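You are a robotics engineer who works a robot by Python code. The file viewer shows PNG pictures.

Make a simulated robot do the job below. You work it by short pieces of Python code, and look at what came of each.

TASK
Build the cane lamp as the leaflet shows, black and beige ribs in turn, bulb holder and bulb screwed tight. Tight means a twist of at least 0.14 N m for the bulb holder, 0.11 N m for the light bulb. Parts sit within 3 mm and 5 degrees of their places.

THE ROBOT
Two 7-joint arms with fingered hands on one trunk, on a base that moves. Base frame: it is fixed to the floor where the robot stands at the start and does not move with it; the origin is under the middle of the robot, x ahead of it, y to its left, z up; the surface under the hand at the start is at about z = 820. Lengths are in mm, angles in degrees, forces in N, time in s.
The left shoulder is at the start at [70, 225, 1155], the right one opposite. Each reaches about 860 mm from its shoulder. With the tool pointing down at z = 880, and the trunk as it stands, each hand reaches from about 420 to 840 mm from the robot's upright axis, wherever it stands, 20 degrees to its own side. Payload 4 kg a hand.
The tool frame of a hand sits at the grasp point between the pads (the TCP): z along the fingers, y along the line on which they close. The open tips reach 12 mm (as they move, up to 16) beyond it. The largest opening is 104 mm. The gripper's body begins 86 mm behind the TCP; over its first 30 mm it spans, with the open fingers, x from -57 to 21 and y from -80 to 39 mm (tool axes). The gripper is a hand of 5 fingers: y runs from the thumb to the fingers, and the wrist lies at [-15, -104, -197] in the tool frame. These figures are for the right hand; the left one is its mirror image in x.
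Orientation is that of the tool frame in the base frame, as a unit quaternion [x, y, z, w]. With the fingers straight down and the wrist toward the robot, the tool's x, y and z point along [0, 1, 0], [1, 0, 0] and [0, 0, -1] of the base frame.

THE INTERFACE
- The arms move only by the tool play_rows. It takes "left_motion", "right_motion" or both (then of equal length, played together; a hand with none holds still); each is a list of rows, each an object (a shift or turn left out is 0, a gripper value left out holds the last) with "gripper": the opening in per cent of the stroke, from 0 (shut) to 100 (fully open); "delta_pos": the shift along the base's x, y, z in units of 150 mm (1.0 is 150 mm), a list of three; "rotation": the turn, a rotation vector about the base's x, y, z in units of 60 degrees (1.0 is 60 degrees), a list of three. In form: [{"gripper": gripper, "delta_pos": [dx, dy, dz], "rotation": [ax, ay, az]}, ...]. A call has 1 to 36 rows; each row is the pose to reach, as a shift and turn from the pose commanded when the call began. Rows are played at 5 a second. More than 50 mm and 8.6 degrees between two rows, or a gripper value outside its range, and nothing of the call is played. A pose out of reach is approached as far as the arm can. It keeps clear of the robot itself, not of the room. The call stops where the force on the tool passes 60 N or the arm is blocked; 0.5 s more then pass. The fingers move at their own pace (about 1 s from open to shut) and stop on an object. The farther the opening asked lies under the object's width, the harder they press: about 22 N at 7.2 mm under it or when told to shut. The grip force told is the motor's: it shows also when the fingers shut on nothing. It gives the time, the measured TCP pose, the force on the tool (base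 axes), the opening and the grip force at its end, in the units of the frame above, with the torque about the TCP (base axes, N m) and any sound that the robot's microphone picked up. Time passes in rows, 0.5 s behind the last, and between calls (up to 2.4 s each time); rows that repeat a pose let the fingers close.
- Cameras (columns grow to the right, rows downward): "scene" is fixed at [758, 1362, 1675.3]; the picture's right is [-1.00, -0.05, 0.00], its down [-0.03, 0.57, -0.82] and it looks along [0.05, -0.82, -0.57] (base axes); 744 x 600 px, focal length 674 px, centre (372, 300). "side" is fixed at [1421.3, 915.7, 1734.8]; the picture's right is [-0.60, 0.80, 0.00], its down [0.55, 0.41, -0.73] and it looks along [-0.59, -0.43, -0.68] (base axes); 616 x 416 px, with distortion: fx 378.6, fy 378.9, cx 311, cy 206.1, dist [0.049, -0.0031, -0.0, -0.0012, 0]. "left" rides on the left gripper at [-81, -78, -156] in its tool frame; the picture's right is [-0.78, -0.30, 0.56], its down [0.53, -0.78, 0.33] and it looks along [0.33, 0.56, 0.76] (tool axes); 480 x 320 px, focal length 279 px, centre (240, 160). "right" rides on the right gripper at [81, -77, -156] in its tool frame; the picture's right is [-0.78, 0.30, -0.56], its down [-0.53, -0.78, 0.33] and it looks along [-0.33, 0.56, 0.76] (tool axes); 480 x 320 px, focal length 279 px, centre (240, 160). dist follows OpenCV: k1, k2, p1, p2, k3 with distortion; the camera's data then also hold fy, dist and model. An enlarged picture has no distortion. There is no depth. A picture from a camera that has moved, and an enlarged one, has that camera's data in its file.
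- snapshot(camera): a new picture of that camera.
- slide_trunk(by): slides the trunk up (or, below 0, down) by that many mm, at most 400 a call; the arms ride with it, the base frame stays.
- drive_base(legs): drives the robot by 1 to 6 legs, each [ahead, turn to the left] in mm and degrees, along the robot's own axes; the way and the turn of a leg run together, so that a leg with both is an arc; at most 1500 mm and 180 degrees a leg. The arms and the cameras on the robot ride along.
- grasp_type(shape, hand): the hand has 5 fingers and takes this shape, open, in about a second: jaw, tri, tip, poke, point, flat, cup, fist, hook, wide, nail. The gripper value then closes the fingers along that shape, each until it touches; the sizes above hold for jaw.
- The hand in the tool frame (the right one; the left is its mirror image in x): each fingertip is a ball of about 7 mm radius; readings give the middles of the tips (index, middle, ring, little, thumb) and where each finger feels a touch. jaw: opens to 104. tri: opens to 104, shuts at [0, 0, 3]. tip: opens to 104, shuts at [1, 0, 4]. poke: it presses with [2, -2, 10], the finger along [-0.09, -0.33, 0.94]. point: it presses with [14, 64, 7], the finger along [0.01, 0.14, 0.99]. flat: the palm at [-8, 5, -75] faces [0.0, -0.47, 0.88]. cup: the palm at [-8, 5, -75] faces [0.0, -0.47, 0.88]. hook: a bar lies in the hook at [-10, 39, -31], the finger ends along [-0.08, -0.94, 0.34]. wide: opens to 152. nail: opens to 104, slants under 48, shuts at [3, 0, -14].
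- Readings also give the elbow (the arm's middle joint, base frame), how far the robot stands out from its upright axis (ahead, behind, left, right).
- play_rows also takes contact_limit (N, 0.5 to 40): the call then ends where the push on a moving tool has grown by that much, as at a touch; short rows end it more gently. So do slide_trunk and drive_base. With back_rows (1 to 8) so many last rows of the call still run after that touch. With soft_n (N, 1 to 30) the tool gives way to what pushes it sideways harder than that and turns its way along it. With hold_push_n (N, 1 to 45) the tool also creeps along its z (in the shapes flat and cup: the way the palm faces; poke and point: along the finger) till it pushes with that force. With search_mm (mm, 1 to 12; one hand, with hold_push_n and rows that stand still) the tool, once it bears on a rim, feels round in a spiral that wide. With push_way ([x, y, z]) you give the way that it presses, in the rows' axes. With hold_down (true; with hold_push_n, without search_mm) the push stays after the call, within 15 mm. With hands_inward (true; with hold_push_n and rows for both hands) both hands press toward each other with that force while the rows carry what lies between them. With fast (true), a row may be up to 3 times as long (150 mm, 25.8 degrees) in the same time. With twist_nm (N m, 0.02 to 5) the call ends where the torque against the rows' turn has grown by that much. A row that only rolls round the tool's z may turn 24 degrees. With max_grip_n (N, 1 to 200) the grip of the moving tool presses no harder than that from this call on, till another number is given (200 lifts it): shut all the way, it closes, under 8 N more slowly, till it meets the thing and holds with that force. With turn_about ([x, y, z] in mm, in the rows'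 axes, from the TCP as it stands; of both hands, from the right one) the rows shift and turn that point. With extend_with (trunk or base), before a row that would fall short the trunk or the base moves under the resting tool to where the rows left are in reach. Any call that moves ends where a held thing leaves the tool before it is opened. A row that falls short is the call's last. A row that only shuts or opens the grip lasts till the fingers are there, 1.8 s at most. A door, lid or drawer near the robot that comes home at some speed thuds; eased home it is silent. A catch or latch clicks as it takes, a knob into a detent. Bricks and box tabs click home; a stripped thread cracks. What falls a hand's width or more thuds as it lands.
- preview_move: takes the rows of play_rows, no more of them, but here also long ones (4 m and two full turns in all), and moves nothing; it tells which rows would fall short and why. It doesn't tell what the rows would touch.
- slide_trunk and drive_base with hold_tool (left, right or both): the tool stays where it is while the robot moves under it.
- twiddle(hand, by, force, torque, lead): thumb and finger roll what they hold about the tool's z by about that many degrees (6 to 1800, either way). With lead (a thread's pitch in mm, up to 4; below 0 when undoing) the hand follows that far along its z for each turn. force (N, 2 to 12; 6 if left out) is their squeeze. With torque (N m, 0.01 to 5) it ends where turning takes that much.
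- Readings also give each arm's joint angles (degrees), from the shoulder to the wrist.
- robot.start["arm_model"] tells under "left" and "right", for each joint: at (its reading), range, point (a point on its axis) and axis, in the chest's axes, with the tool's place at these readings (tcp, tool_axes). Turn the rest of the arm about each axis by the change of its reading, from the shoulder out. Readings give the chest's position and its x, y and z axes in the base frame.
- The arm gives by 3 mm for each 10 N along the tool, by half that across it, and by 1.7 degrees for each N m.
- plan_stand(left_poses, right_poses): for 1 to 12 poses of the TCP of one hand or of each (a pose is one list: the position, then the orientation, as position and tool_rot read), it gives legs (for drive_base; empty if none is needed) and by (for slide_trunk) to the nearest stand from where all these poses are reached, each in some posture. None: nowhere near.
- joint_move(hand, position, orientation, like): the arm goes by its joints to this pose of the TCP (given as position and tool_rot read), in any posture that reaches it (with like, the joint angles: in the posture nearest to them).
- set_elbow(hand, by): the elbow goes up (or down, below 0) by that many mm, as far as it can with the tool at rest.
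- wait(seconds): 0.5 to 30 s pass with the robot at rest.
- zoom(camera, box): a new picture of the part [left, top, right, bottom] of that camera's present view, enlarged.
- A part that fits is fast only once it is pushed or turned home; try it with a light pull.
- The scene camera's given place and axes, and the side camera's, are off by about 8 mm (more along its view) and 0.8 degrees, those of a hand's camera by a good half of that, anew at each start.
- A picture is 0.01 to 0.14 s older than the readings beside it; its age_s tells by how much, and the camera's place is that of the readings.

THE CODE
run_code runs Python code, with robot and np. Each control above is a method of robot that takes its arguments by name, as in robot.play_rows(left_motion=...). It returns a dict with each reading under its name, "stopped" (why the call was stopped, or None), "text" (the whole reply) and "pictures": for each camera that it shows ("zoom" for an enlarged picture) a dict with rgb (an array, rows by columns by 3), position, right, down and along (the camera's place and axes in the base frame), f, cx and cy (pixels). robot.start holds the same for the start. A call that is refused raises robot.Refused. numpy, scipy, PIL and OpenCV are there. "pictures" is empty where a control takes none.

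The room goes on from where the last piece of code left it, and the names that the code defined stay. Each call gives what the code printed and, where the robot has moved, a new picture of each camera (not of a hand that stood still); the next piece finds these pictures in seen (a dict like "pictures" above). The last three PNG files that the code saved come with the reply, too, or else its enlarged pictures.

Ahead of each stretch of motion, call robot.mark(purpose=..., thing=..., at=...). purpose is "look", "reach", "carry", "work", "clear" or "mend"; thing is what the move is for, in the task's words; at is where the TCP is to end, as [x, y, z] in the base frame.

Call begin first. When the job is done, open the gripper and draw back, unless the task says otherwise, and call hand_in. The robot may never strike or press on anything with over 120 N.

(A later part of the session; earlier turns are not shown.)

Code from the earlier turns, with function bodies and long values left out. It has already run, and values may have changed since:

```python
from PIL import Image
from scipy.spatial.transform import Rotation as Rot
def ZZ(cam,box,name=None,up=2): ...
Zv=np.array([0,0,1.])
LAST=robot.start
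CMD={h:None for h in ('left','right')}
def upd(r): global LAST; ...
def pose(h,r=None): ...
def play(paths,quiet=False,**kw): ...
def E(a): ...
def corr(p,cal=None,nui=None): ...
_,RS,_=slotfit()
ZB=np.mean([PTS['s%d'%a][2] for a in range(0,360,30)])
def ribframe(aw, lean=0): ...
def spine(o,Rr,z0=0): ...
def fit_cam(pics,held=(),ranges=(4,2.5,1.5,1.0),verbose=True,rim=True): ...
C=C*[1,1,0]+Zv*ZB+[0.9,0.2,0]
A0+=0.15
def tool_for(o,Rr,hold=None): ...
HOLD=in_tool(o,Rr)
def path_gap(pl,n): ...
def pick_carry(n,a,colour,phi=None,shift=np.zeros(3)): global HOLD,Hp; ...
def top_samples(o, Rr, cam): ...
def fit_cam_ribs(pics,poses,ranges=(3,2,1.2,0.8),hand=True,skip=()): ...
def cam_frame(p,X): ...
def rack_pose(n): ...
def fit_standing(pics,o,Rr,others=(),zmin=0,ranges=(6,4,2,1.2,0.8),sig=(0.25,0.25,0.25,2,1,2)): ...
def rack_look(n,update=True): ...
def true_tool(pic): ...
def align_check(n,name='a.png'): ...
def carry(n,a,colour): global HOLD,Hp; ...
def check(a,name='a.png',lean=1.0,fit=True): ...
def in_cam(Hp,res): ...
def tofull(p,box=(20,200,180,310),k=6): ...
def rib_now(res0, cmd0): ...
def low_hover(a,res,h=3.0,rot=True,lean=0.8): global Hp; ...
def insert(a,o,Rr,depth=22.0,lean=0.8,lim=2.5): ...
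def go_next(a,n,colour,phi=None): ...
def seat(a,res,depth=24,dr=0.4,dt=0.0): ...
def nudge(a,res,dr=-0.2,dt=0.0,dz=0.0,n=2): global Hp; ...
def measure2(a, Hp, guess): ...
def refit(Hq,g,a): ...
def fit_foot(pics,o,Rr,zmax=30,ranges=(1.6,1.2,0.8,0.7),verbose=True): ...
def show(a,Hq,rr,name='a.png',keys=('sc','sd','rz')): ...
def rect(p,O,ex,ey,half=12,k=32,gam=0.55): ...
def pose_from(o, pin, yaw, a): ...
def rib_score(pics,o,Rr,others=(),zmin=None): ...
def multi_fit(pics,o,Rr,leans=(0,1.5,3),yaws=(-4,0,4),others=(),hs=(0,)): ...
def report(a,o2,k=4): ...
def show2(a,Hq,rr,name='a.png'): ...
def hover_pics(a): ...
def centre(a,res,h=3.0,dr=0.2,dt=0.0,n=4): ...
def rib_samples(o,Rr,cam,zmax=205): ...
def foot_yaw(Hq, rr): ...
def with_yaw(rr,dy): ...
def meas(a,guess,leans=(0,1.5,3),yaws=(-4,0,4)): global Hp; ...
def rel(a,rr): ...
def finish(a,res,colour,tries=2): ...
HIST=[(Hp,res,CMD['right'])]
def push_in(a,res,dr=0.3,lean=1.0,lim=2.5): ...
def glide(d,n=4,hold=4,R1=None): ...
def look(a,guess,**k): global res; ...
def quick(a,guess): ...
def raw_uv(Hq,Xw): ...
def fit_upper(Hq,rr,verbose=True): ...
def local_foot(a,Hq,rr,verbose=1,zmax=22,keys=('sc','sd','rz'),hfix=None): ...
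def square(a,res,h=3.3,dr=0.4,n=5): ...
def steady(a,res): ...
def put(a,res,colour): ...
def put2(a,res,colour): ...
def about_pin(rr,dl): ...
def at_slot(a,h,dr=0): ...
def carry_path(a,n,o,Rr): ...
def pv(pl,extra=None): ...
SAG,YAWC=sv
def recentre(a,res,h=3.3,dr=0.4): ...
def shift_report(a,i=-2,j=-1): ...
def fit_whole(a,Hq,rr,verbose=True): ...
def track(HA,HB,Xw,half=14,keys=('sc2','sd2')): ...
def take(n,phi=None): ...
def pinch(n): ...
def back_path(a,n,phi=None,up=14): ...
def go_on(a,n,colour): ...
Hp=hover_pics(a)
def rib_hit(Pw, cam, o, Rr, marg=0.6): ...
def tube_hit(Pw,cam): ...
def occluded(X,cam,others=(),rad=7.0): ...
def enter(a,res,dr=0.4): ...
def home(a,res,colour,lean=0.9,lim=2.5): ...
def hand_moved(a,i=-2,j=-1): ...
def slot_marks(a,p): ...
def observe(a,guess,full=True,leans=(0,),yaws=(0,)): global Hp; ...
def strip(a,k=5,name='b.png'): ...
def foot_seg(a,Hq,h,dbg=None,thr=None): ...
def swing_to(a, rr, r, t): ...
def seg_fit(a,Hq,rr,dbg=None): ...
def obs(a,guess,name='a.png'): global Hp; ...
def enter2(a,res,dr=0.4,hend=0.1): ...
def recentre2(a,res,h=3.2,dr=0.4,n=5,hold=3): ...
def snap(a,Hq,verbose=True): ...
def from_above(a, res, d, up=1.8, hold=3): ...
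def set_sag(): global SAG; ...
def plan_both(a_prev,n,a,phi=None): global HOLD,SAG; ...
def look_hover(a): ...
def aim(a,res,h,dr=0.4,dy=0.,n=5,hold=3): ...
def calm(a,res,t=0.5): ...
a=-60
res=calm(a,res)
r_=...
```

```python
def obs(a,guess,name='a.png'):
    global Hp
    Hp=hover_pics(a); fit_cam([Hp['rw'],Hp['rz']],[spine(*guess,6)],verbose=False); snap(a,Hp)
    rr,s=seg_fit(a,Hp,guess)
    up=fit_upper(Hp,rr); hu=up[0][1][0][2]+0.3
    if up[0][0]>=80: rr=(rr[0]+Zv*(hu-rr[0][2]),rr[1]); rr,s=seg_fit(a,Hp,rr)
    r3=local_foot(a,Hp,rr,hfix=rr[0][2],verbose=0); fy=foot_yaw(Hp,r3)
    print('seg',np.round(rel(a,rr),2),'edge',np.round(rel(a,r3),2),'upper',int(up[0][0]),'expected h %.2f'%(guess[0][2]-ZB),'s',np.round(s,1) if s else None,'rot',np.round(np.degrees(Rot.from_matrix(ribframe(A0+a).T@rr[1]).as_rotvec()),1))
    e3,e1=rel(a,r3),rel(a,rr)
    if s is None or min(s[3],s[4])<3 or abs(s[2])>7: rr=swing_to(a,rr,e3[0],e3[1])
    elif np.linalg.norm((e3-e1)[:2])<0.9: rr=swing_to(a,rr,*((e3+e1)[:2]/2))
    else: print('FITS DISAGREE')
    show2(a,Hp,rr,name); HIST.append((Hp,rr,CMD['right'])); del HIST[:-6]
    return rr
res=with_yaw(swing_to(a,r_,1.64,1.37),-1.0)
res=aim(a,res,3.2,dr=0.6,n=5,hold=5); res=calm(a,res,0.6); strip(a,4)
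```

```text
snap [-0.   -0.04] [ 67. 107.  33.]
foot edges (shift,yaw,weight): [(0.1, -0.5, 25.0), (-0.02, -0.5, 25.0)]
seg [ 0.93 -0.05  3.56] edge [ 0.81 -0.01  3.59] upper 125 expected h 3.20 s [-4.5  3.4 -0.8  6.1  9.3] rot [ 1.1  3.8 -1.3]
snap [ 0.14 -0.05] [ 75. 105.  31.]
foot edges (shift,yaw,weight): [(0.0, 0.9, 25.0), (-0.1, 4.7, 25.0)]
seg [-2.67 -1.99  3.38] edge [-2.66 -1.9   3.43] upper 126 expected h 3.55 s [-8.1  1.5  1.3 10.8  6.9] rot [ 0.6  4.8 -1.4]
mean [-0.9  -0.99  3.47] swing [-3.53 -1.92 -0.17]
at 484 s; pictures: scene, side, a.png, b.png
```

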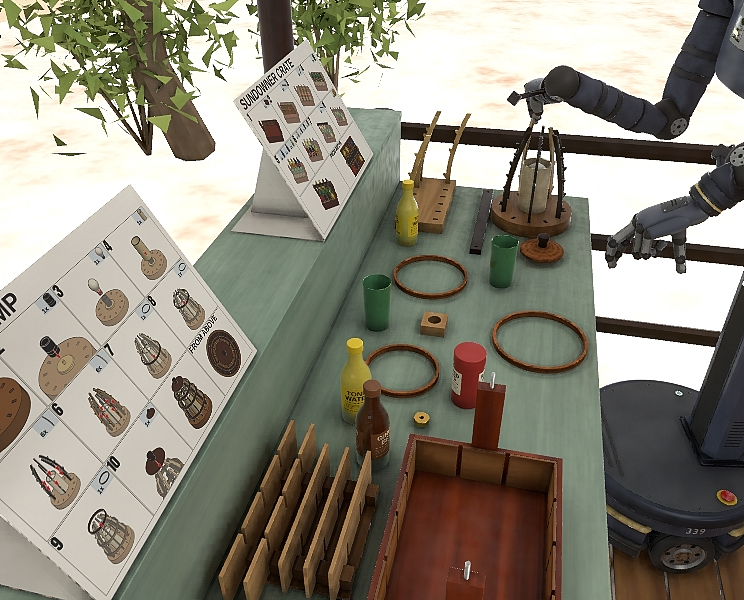

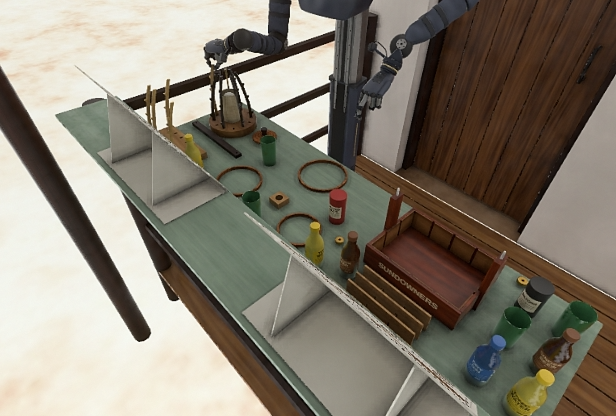

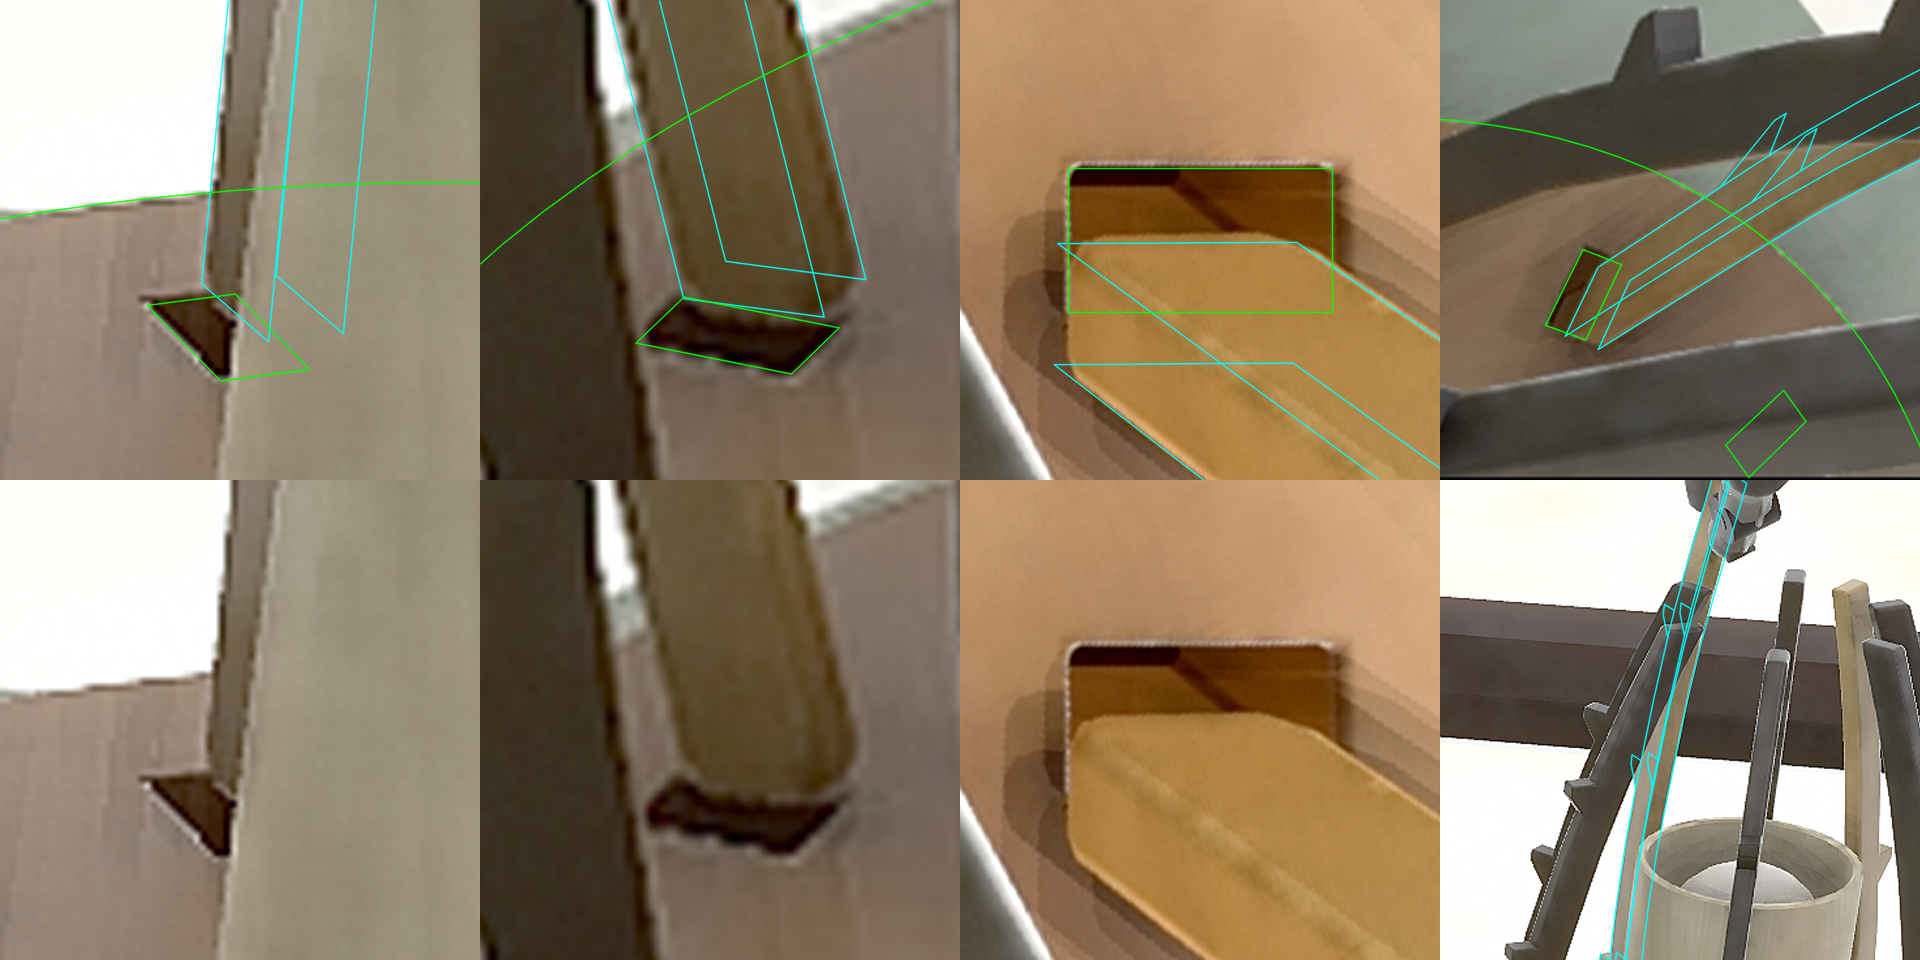

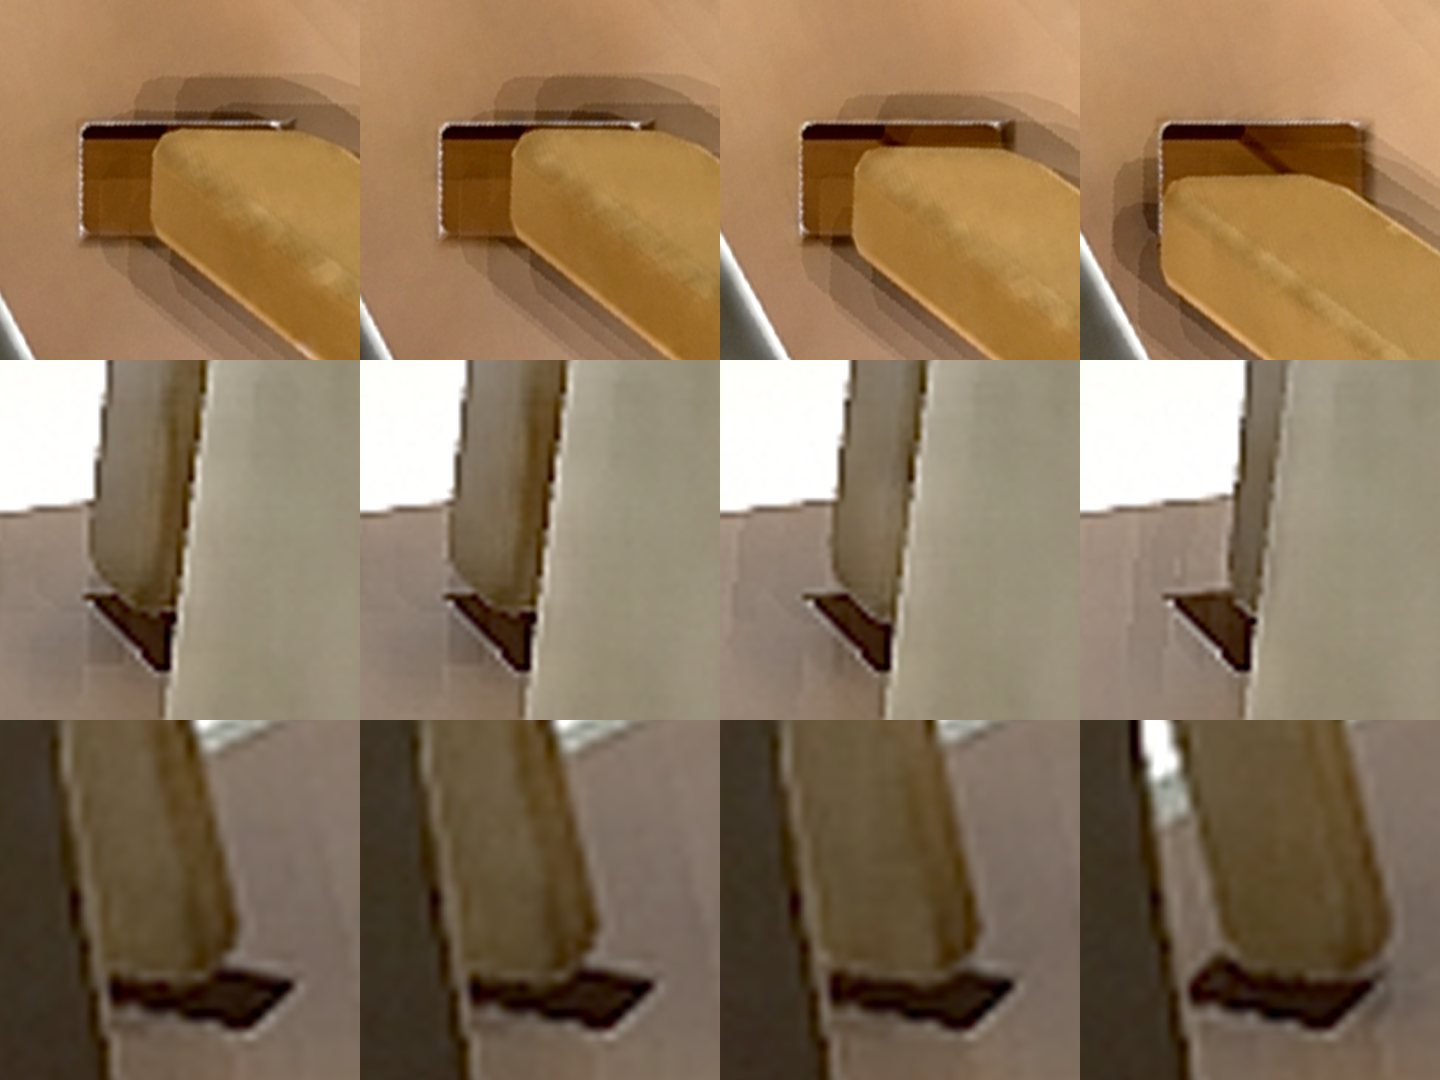

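```python
F=ribframe(A0+a)
def Rc(c): return np.stack([np.array(c['right']),np.array(c['down']),np.array(c['along'])],1)
p0=HIST[0][0]['rw']; c0=corr(p0); print(list(p0.keys()))
for i,(Hq,rr,cm) in enumerate(HIST):
    p=Hq['rw']; c=corr(p)
    print(i,'read',np.round(F.T@(np.array(p['position'])-p0['position']),2),np.round(np.degrees(F.T@Rot.from_matrix(Rc(p)@Rc(p0).T).as_rotvec()),2),'fit',np.round(F.T@(c['position']-c0['position']),2),np.round(np.degrees(F.T@Rot.from_matrix(Rc(c)@Rc(c0).T).as_rotvec()),2),'cmd',np.round(F.T@(cm[0]-HIST[0][2][0]),2),'foot',np.round(rel(a,rr),2))
    if i: hand_moved(a,i-1,i)
A,B=HIST[-2][0]['rw']['rgb'],HIST[-1][0]['rw']['rgb']; print(A.shape)
g=lambda x:x.mean(2).astype(np.uint8)
Image.fromarray(np.stack([g(A),g(B),g(B)],2)).save('a.png')
A,B=HIST[-2][0]['sc2']['rgb'],HIST[-1][0]['sc2']['rgb']; Image.fromarray(np.stack([g(A),g(B),g(B)],2)).save('b.png')
```

```text
['position', 'right', 'down', 'along', 'f', 'cx', 'cy', 'age_s', 'rgb', 'cam', 'R', 'sm']
0 read [0. 0. 0.] [-0. -0.  0.] fit [0. 0. 0.] [0. 0. 0.] cmd [0. 0. 0.] foot [ 0.25 -0.76  4.02]
1 read [0. 0. 0.] [ 0.01 -0.   -0.  ] fit [-0. -0. -0.] [ 0.01 -0.   -0.  ] cmd [0. 0. 0.] foot [1.81 1.66 4.32]
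hand moved [-0.23  0.57  0.18] (0.03) asked [0. 0. 0.]
2 read [-0.1   0.03  0.  ] [0. 0. 0.] fit [-0.19 -0.11 -0.18] [-0.01 -0.02  0.07] cmd [0. 0. 0.] foot [0.4  1.31 4.22]
hand moved [ 0.05 -0.09 -0.08] (0.00) asked [0. 0. 0.]
3 read [0. 0. 0.] [ 0. -0. -0.] fit [-0. -0. -0.] [ 0. -0. -0.] cmd [0. 0. 0.] foot [0.32 1.34 4.26]
hand moved [0.   0.01 0.04] (0.01) asked [0. 0. 0.]
4 read [-0.97 -0.43 -2.3 ] [-0.09 -0.1   0.21] fit [-1.05 -1.1  -2.18] [-0.17 -0.07  0.08] cmd [-1.04 -1.37 -1.2 ] foot [ 0.87 -0.03  3.55]
hand moved [-1.01 -1.53 -0.56] (0.06) asked [-1.04 -1.37 -1.2 ]
5 read [-0.97 -0.43 -2.3 ] [-0.1  -0.1   0.21] fit [-1.05 -1.1  -2.18] [-0.17 -0.07  0.09] cmd [-1.04 -1.37 -1.2 ] foot [-2.66 -1.95  3.38]
hand moved [ 0.44 -0.81 -0.12] (0.04) asked [0. 0. 0.]
(320, 480, 3)
at 484 s; pictures: a.png, b.png
```

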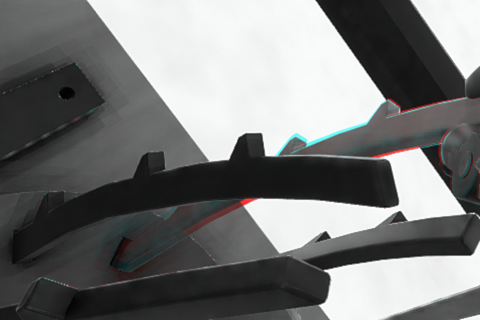

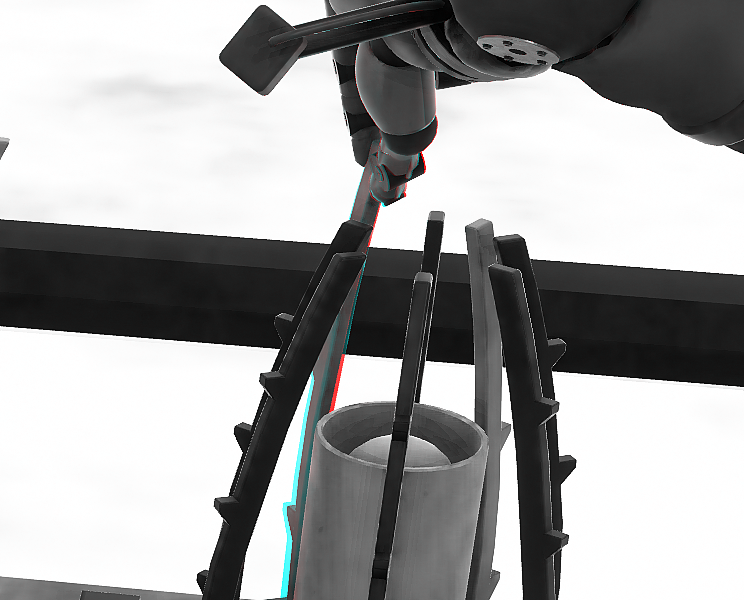

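```python
def try_in(a,res,h=3.3,tries=3,dy=0.):
    for i in range(tries):
        e=rel(a,res)
        if e[2]<4.2 and abs(e[1])<0.65 and -0.5<e[0]<1.5 and dy==0:
            res=enter2(a,res,dr=float(np.clip(e[0],0.25,0.7))); return res,rel(a,res)[2]<1.4
        if i==tries-1: break
        res=aim(a,res,h,dr=0.5,dy=dy,n=5 if np.hypot(e[0]-0.5,e[1])>1.5 or dy else 3,hold=2); dy=0.
    return res,False
res=HIST[-1][1]
res,ok=try_in(a,res,dy=0.7); print(ok); strip(a,4)
```

```text
snap [ 0.04 -0.14] [ 65. 105.  29.]
foot edges (shift,yaw,weight): [(0.05, 0.6, 25.0), (0.02, 0.9, 25.0)]
seg [ 0.38 -0.38  3.07] edge [ 0.23 -0.32  3.13] upper 115 expected h 3.30 s [-5.1  3.1  1.5  5.6  6.6] rot [ 0.4  4.8 -0.7]
F [-0.8, 0.7, 2.5]
snap [0. 0.] [17. 11. 12.]
foot edges (shift,yaw,weight): [(0.03, -0.9, 25.0), (0.05, -0.6, 25.0)]
seg [1.98 2.7  1.94] edge [1.83 2.76 1.9 ] upper 113 expected h 0.50 s [-3.5  6.2 -0.7 10.   8.9] rot [ 1.1  4.4 -0.6]
False
at 488 s; pictures: scene, right, side, a.png, b.png
```

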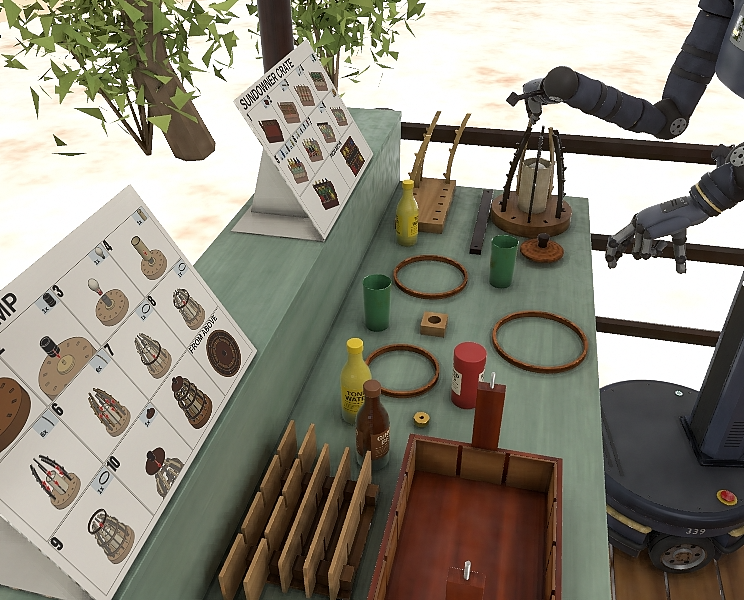

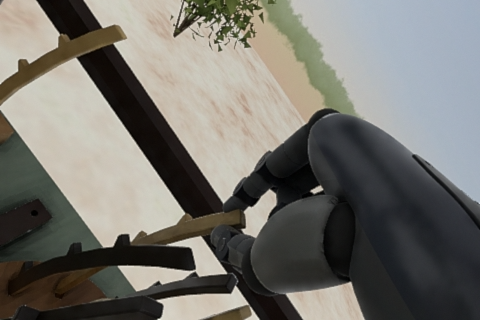

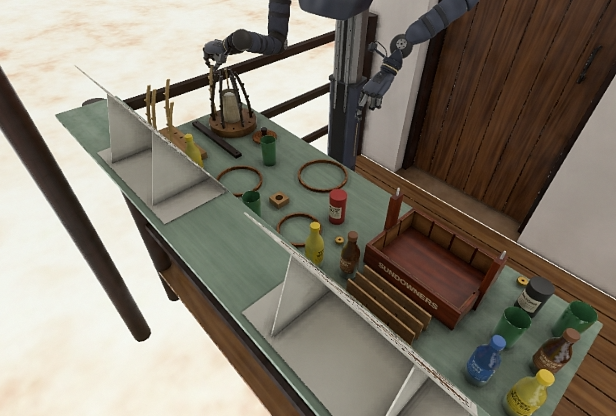

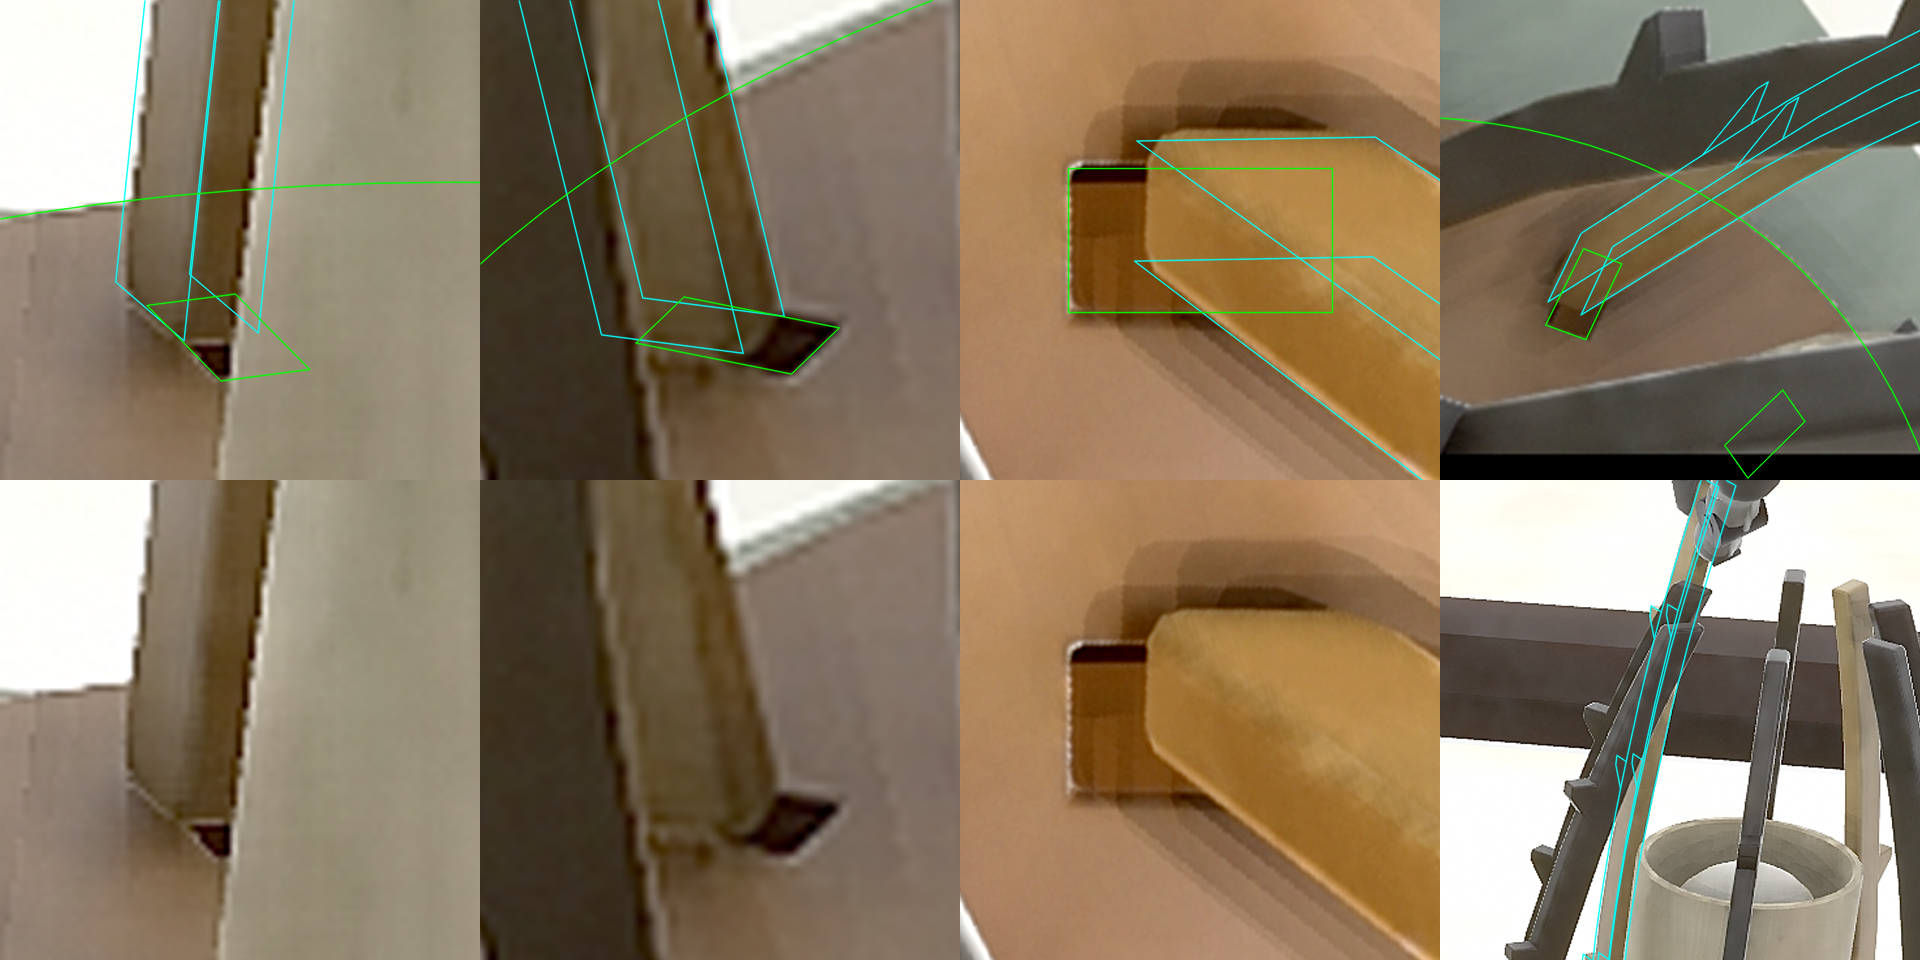

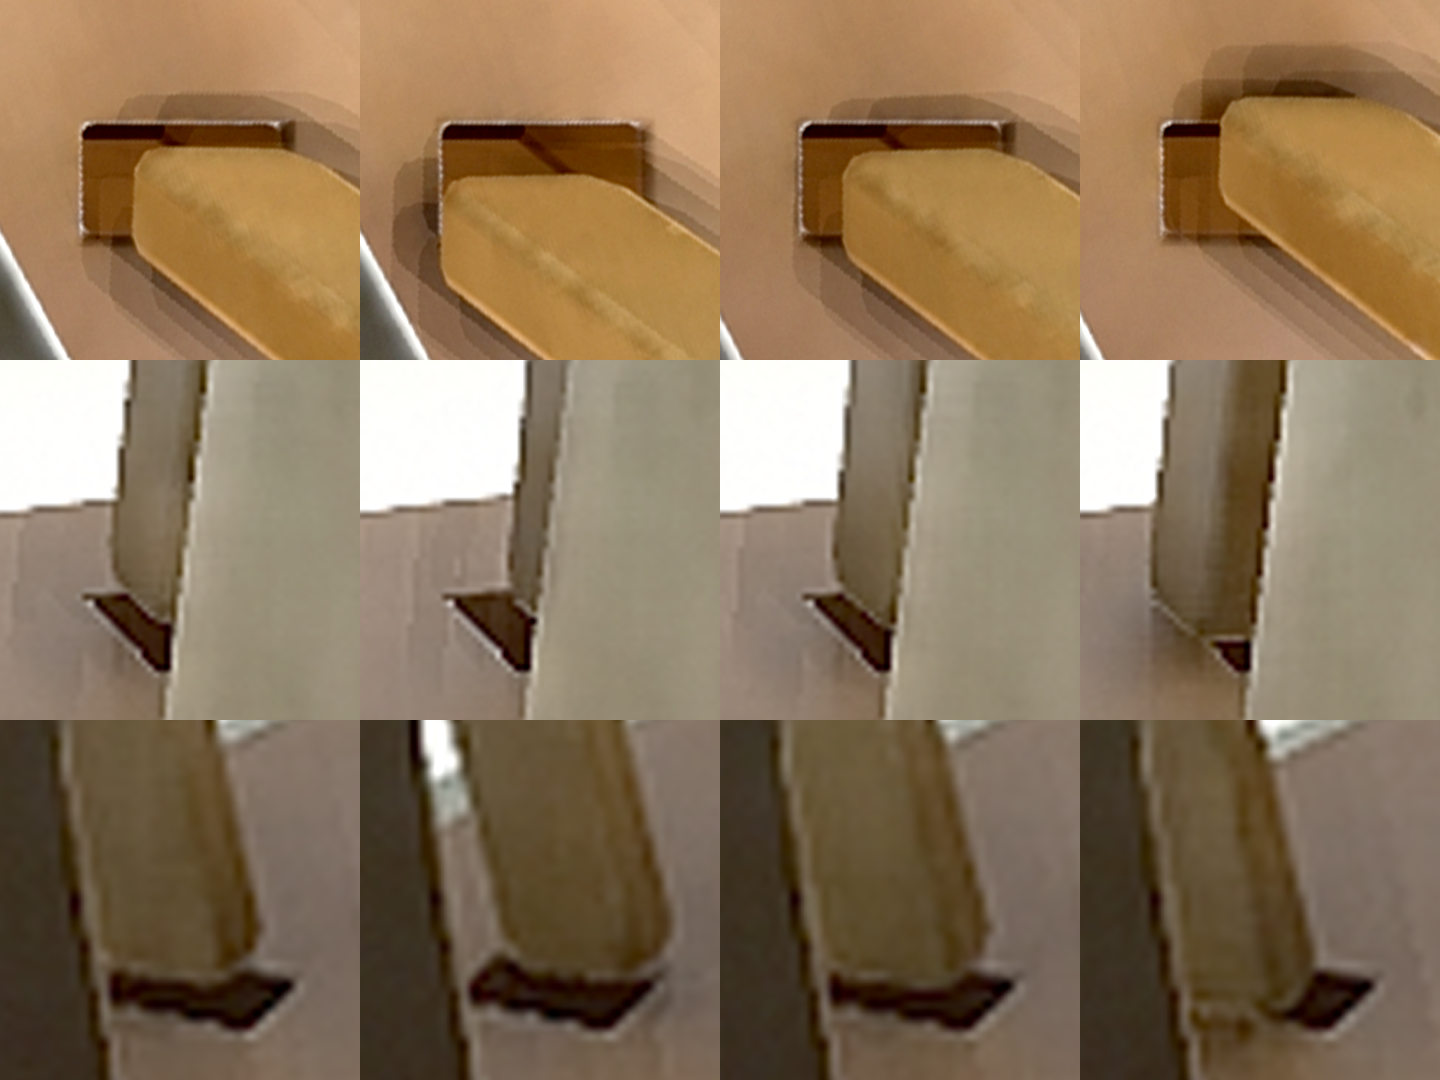

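```python
def relift(a,res,hcmd,h=3.4,dr=0.5):
    cmd0=CMD['right']; p,R=cmd0; e=rel(a,res); F=ribframe(A0+a); d=F@np.array([dr-e[0],-e[1],0]); up=h-hcmd
    robot.mark(purpose='mend',thing='beige rib',at=[float(x) for x in p+d+Zv*up])
    pl=[(p+Zv*up*u+d*v,R,None) for u,v in ((0.4,0),(0.85,0.03),(1.15,0.25),(1.15,0.65),(1.05,0.93),(1,1))]
    play({'right':pl},quiet=True)
    g=rib_now((res[0]+Zv*(hcmd-e[2]),res[1]),cmd0)
    return obs(a,g)
res=relift(a,res,0.5)
res,ok=try_in(a,res,tries=2); print(ok); strip(a,4)
```

```text
snap [ 0.07 -0.06] [ 54. 112.  28.]
foot edges (shift,yaw,weight): [(0.05, -1.4, 25.0), (0.05, -1.4, 25.0)]
seg [-0.26  0.33  3.43] edge [-0.46  0.39  3.42] upper 128 expected h 3.40 s [-5.7  3.8 -1.1  5.7 10.3] rot [ 1.2  4.6 -0.6]
F [0.0, 0.4, 1.8]
snap [ 0.14 -0.06] [ 87. 111.  24.]
foot edges (shift,yaw,weight): [(0.08, 0.7, 25.0), (0.0, 1.6, 25.0)]
seg [ 5.06 -2.84  1.72] edge [ 5.02 -2.81  1.76] upper 121 expected h 0.50 s [-0.4  0.6  1.5  7.6  8.5] rot [ 0.5  3.4 -0.7]
False
at 491 s; pictures: scene, right, side, a.png, b.png
```

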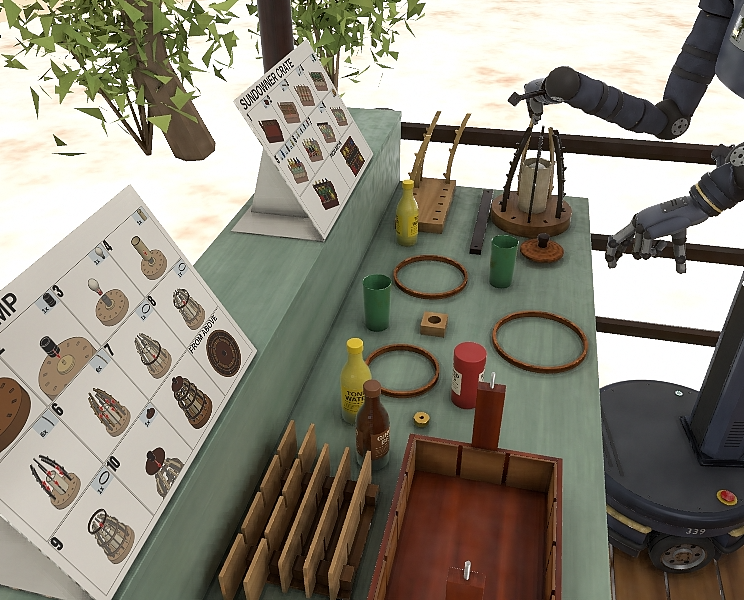

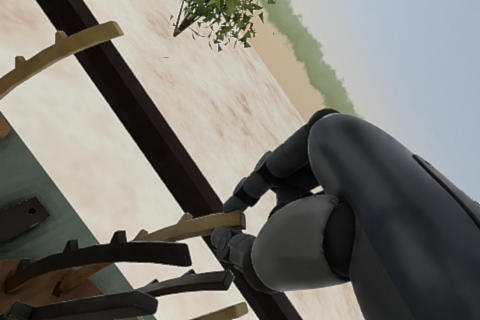

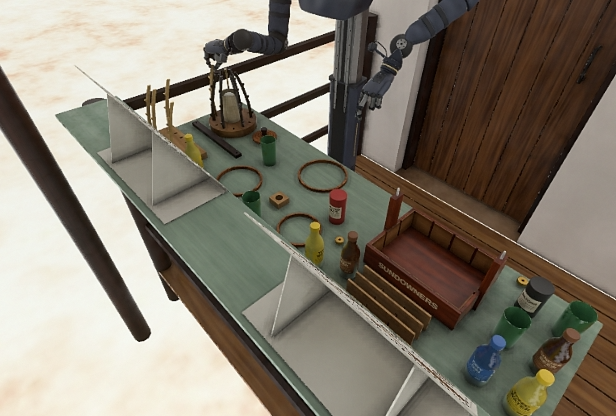

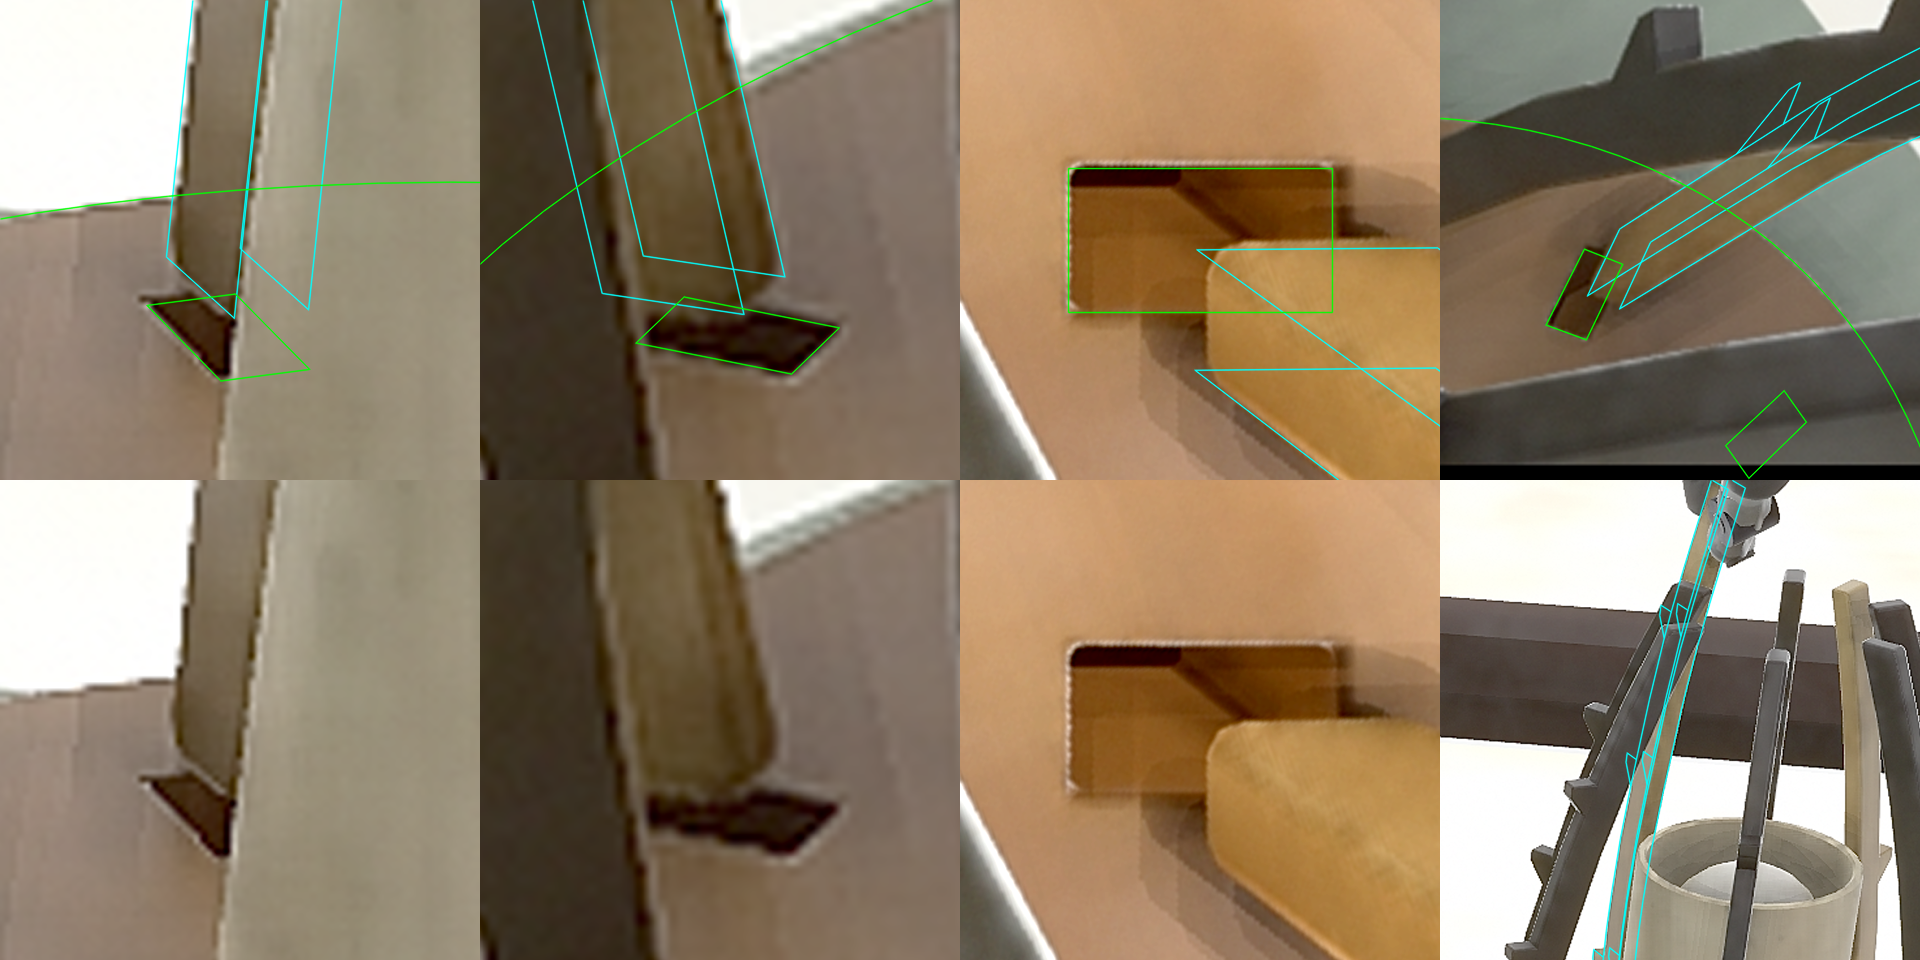

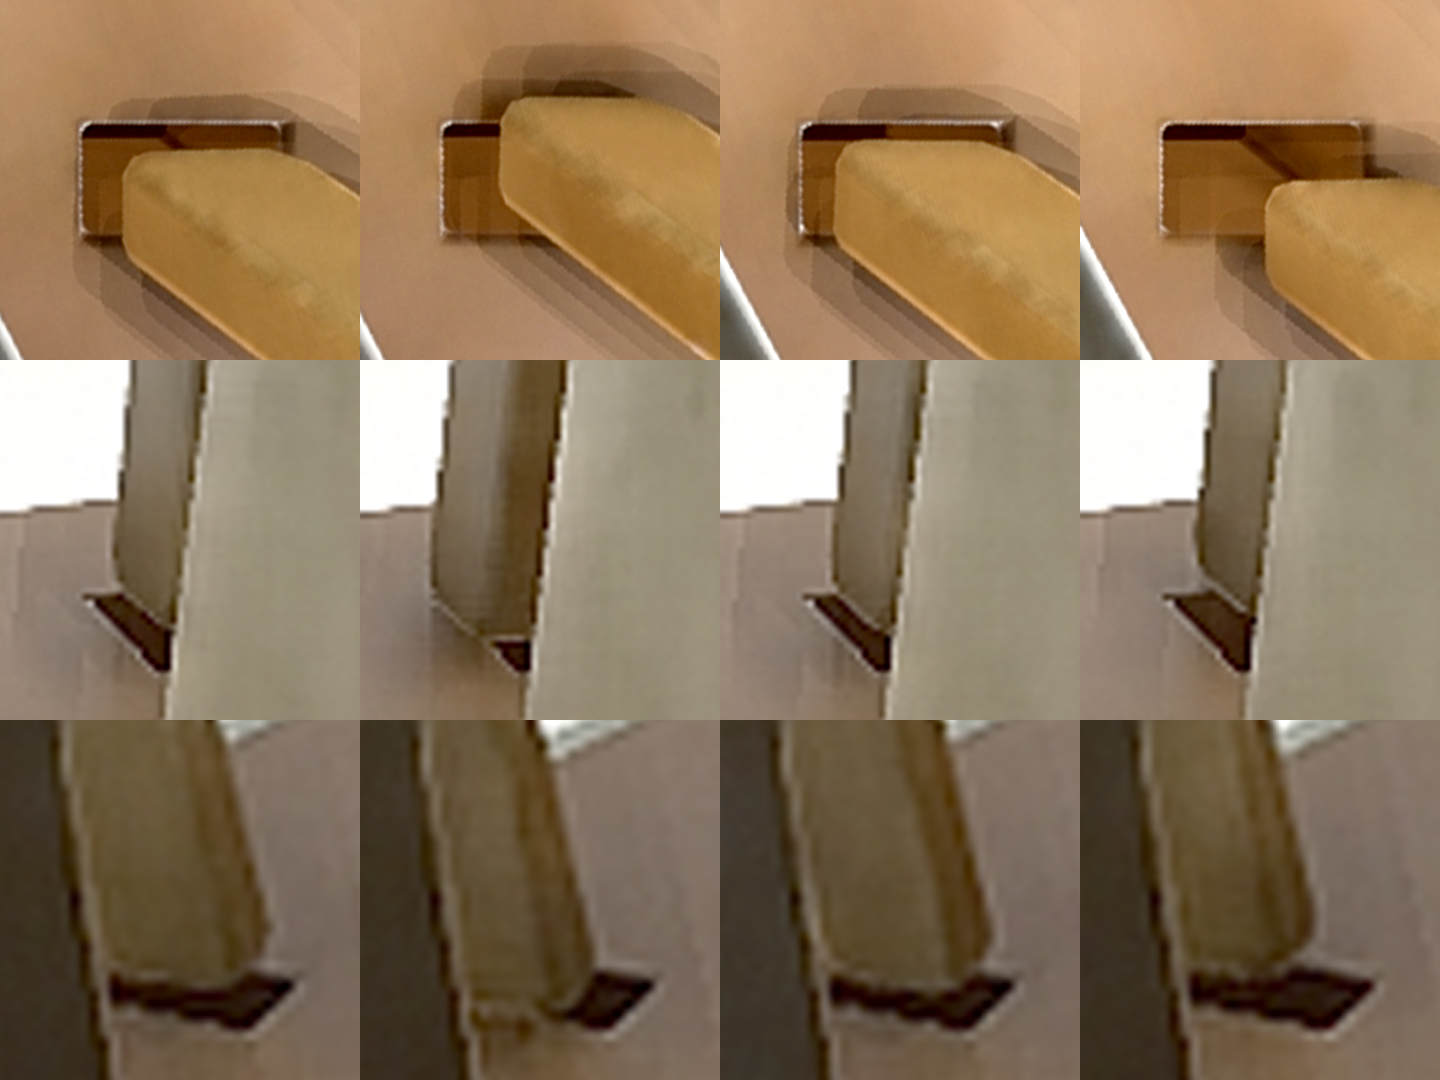

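```python
res=relift(a,res,0.5,h=5.0)
LOG=[]
def quick(a,rr):
    Hq={'rz':ZZ('right',HIST[-1][0]['rz_box'])} if 'rz_box' in HIST[-1][0] else None
    return Hq
r_=res
for i in range(14):
    r=upd(robot.wait(seconds=0.5)); Hq=hover_pics(a); rr,s=seg_fit(a,Hq,r_); r3=local_foot(a,Hq,rr,hfix=rr[0][2],verbose=0)
    if s is not None and min(s[3],s[4])>3: r_=rr
    ft=r['right_fingertips']; print(r['time'],np.round(rel(a,rr)[:2],2),np.round(rel(a,r3)[:2],2),ft[0],ft[4],r['right_touch'][0],r['right_touch'][4],r['right_grip_width'],r['right_grasp_force'])
    LOG.append(Hq)
```

```text
snap [ 0.25 -0.17] [ 73. 114.  33.]
foot edges (shift,yaw,weight): [(0.02, 0.6, 25.0), (0.13, 0.6, 25.0)]
seg [0.59 0.53 5.29] edge [0.39 0.63 5.3 ] upper 124 expected h 5.00 s [-4.9  4.   0.7  7.3  8.5] rot [ 0.6  3.4 -0.7]
493.0 [ 1.56 -0.93] [ 1.39 -0.62] [1.2, 9.6, 3.9] [0.8, -12.0, 2.6] [0.8, 6.2, 4.0] [1.0, -5.7, 3.0] 4.9 6.0
493.5 [ 1.67 -0.55] [ 1.45 -0.26] [1.2, 9.6, 3.9] [0.8, -12.0, 2.6] [0.8, 5.8, 4.0] [1.0, -5.2, 3.1] 4.9 5.9
494.0 [ 1.6  -0.78] [ 1.43 -0.48] [1.2, 9.6, 3.9] [0.8, -12.0, 2.6] [0.9, 5.1, 4.3] [1.3, -5.9, 2.9] 4.9 5.9
494.5 [ 1.59 -0.73] [ 1.48 -0.38] [1.2, 9.6, 3.9] [0.8, -12.0, 2.6] [1.4, 5.8, 3.6] [0.9, -5.9, 3.0] 4.9 5.7
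495.0 [ 1.6  -0.72] [ 1.44 -0.43] [1.2, 9.6, 3.9] [0.8, -12.0, 2.6] [0.7, 6.1, 4.3] [1.0, -5.9, 3.0] 4.9 5.8
495.5 [ 1.6  -0.72] [ 1.45 -0.41] [1.2, 9.6, 3.9] [0.8, -12.0, 2.6] [1.2, 6.2, 3.7] [0.2, -6.0, 3.2] 4.9 5.6
496.0 [ 1.59 -0.72] [ 1.45 -0.4 ] [1.2, 9.6, 3.9] [0.8, -12.0, 2.6] [0.6, 5.9, 4.3] [1.3, -6.2, 3.3] 4.9 6.2
496.5 [ 1.62 -0.75] [ 1.48 -0.44] [1.2, 9.6, 3.9] [0.8, -12.0, 2.6] [0.8, 6.0, 4.2] [1.0, -5.9, 2.7] 4.9 6.3
497.1 [ 1.59 -0.72] [ 1.46 -0.38] [1.2, 9.6, 3.9] [0.8, -12.0, 2.6] [0.7, 5.4, 3.8] [1.0, -5.8, 2.6] 4.9 6.0
497.6 [ 1.6  -0.72] [ 1.45 -0.41] [1.2, 9.6, 3.9] [0.8, -12.0, 2.6] [1.4, 6.4, 4.3] [1.3, -5.7, 3.3] 4.9 5.9
498.1 [ 1.6  -0.75] [ 1.47 -0.44] [1.2, 9.6, 3.9] [0.8, -12.0, 2.6] [1.2, 6.0, 4.0] [0.8, -6.7, 2.8] 4.9 5.7
498.6 [ 1.6  -0.72] [ 1.48 -0.37] [1.2, 9.6, 3.9] [0.8, -12.0, 2.6] [1.2, 5.9, 4.3] [1.2, -6.2, 3.3] 4.9 6.0
499.1 [ 1.58 -0.72] [ 1.46 -0.4 ] [1.2, 9.6, 3.9] [0.8, -12.0, 2.6] [1.4, 5.6, 3.5] [0.9, -6.2, 2.9] 4.9 6.0
499.6 [ 1.59 -0.74] [ 1.45 -0.44] [1.2, 9.6, 3.9] [0.8, -12.0, 2.6] [0.6, 6.1, 4.2] [0.6, -6.0, 2.5] 4.9 6.1
at 500 s; pictures: scene, right, side, a.png
```

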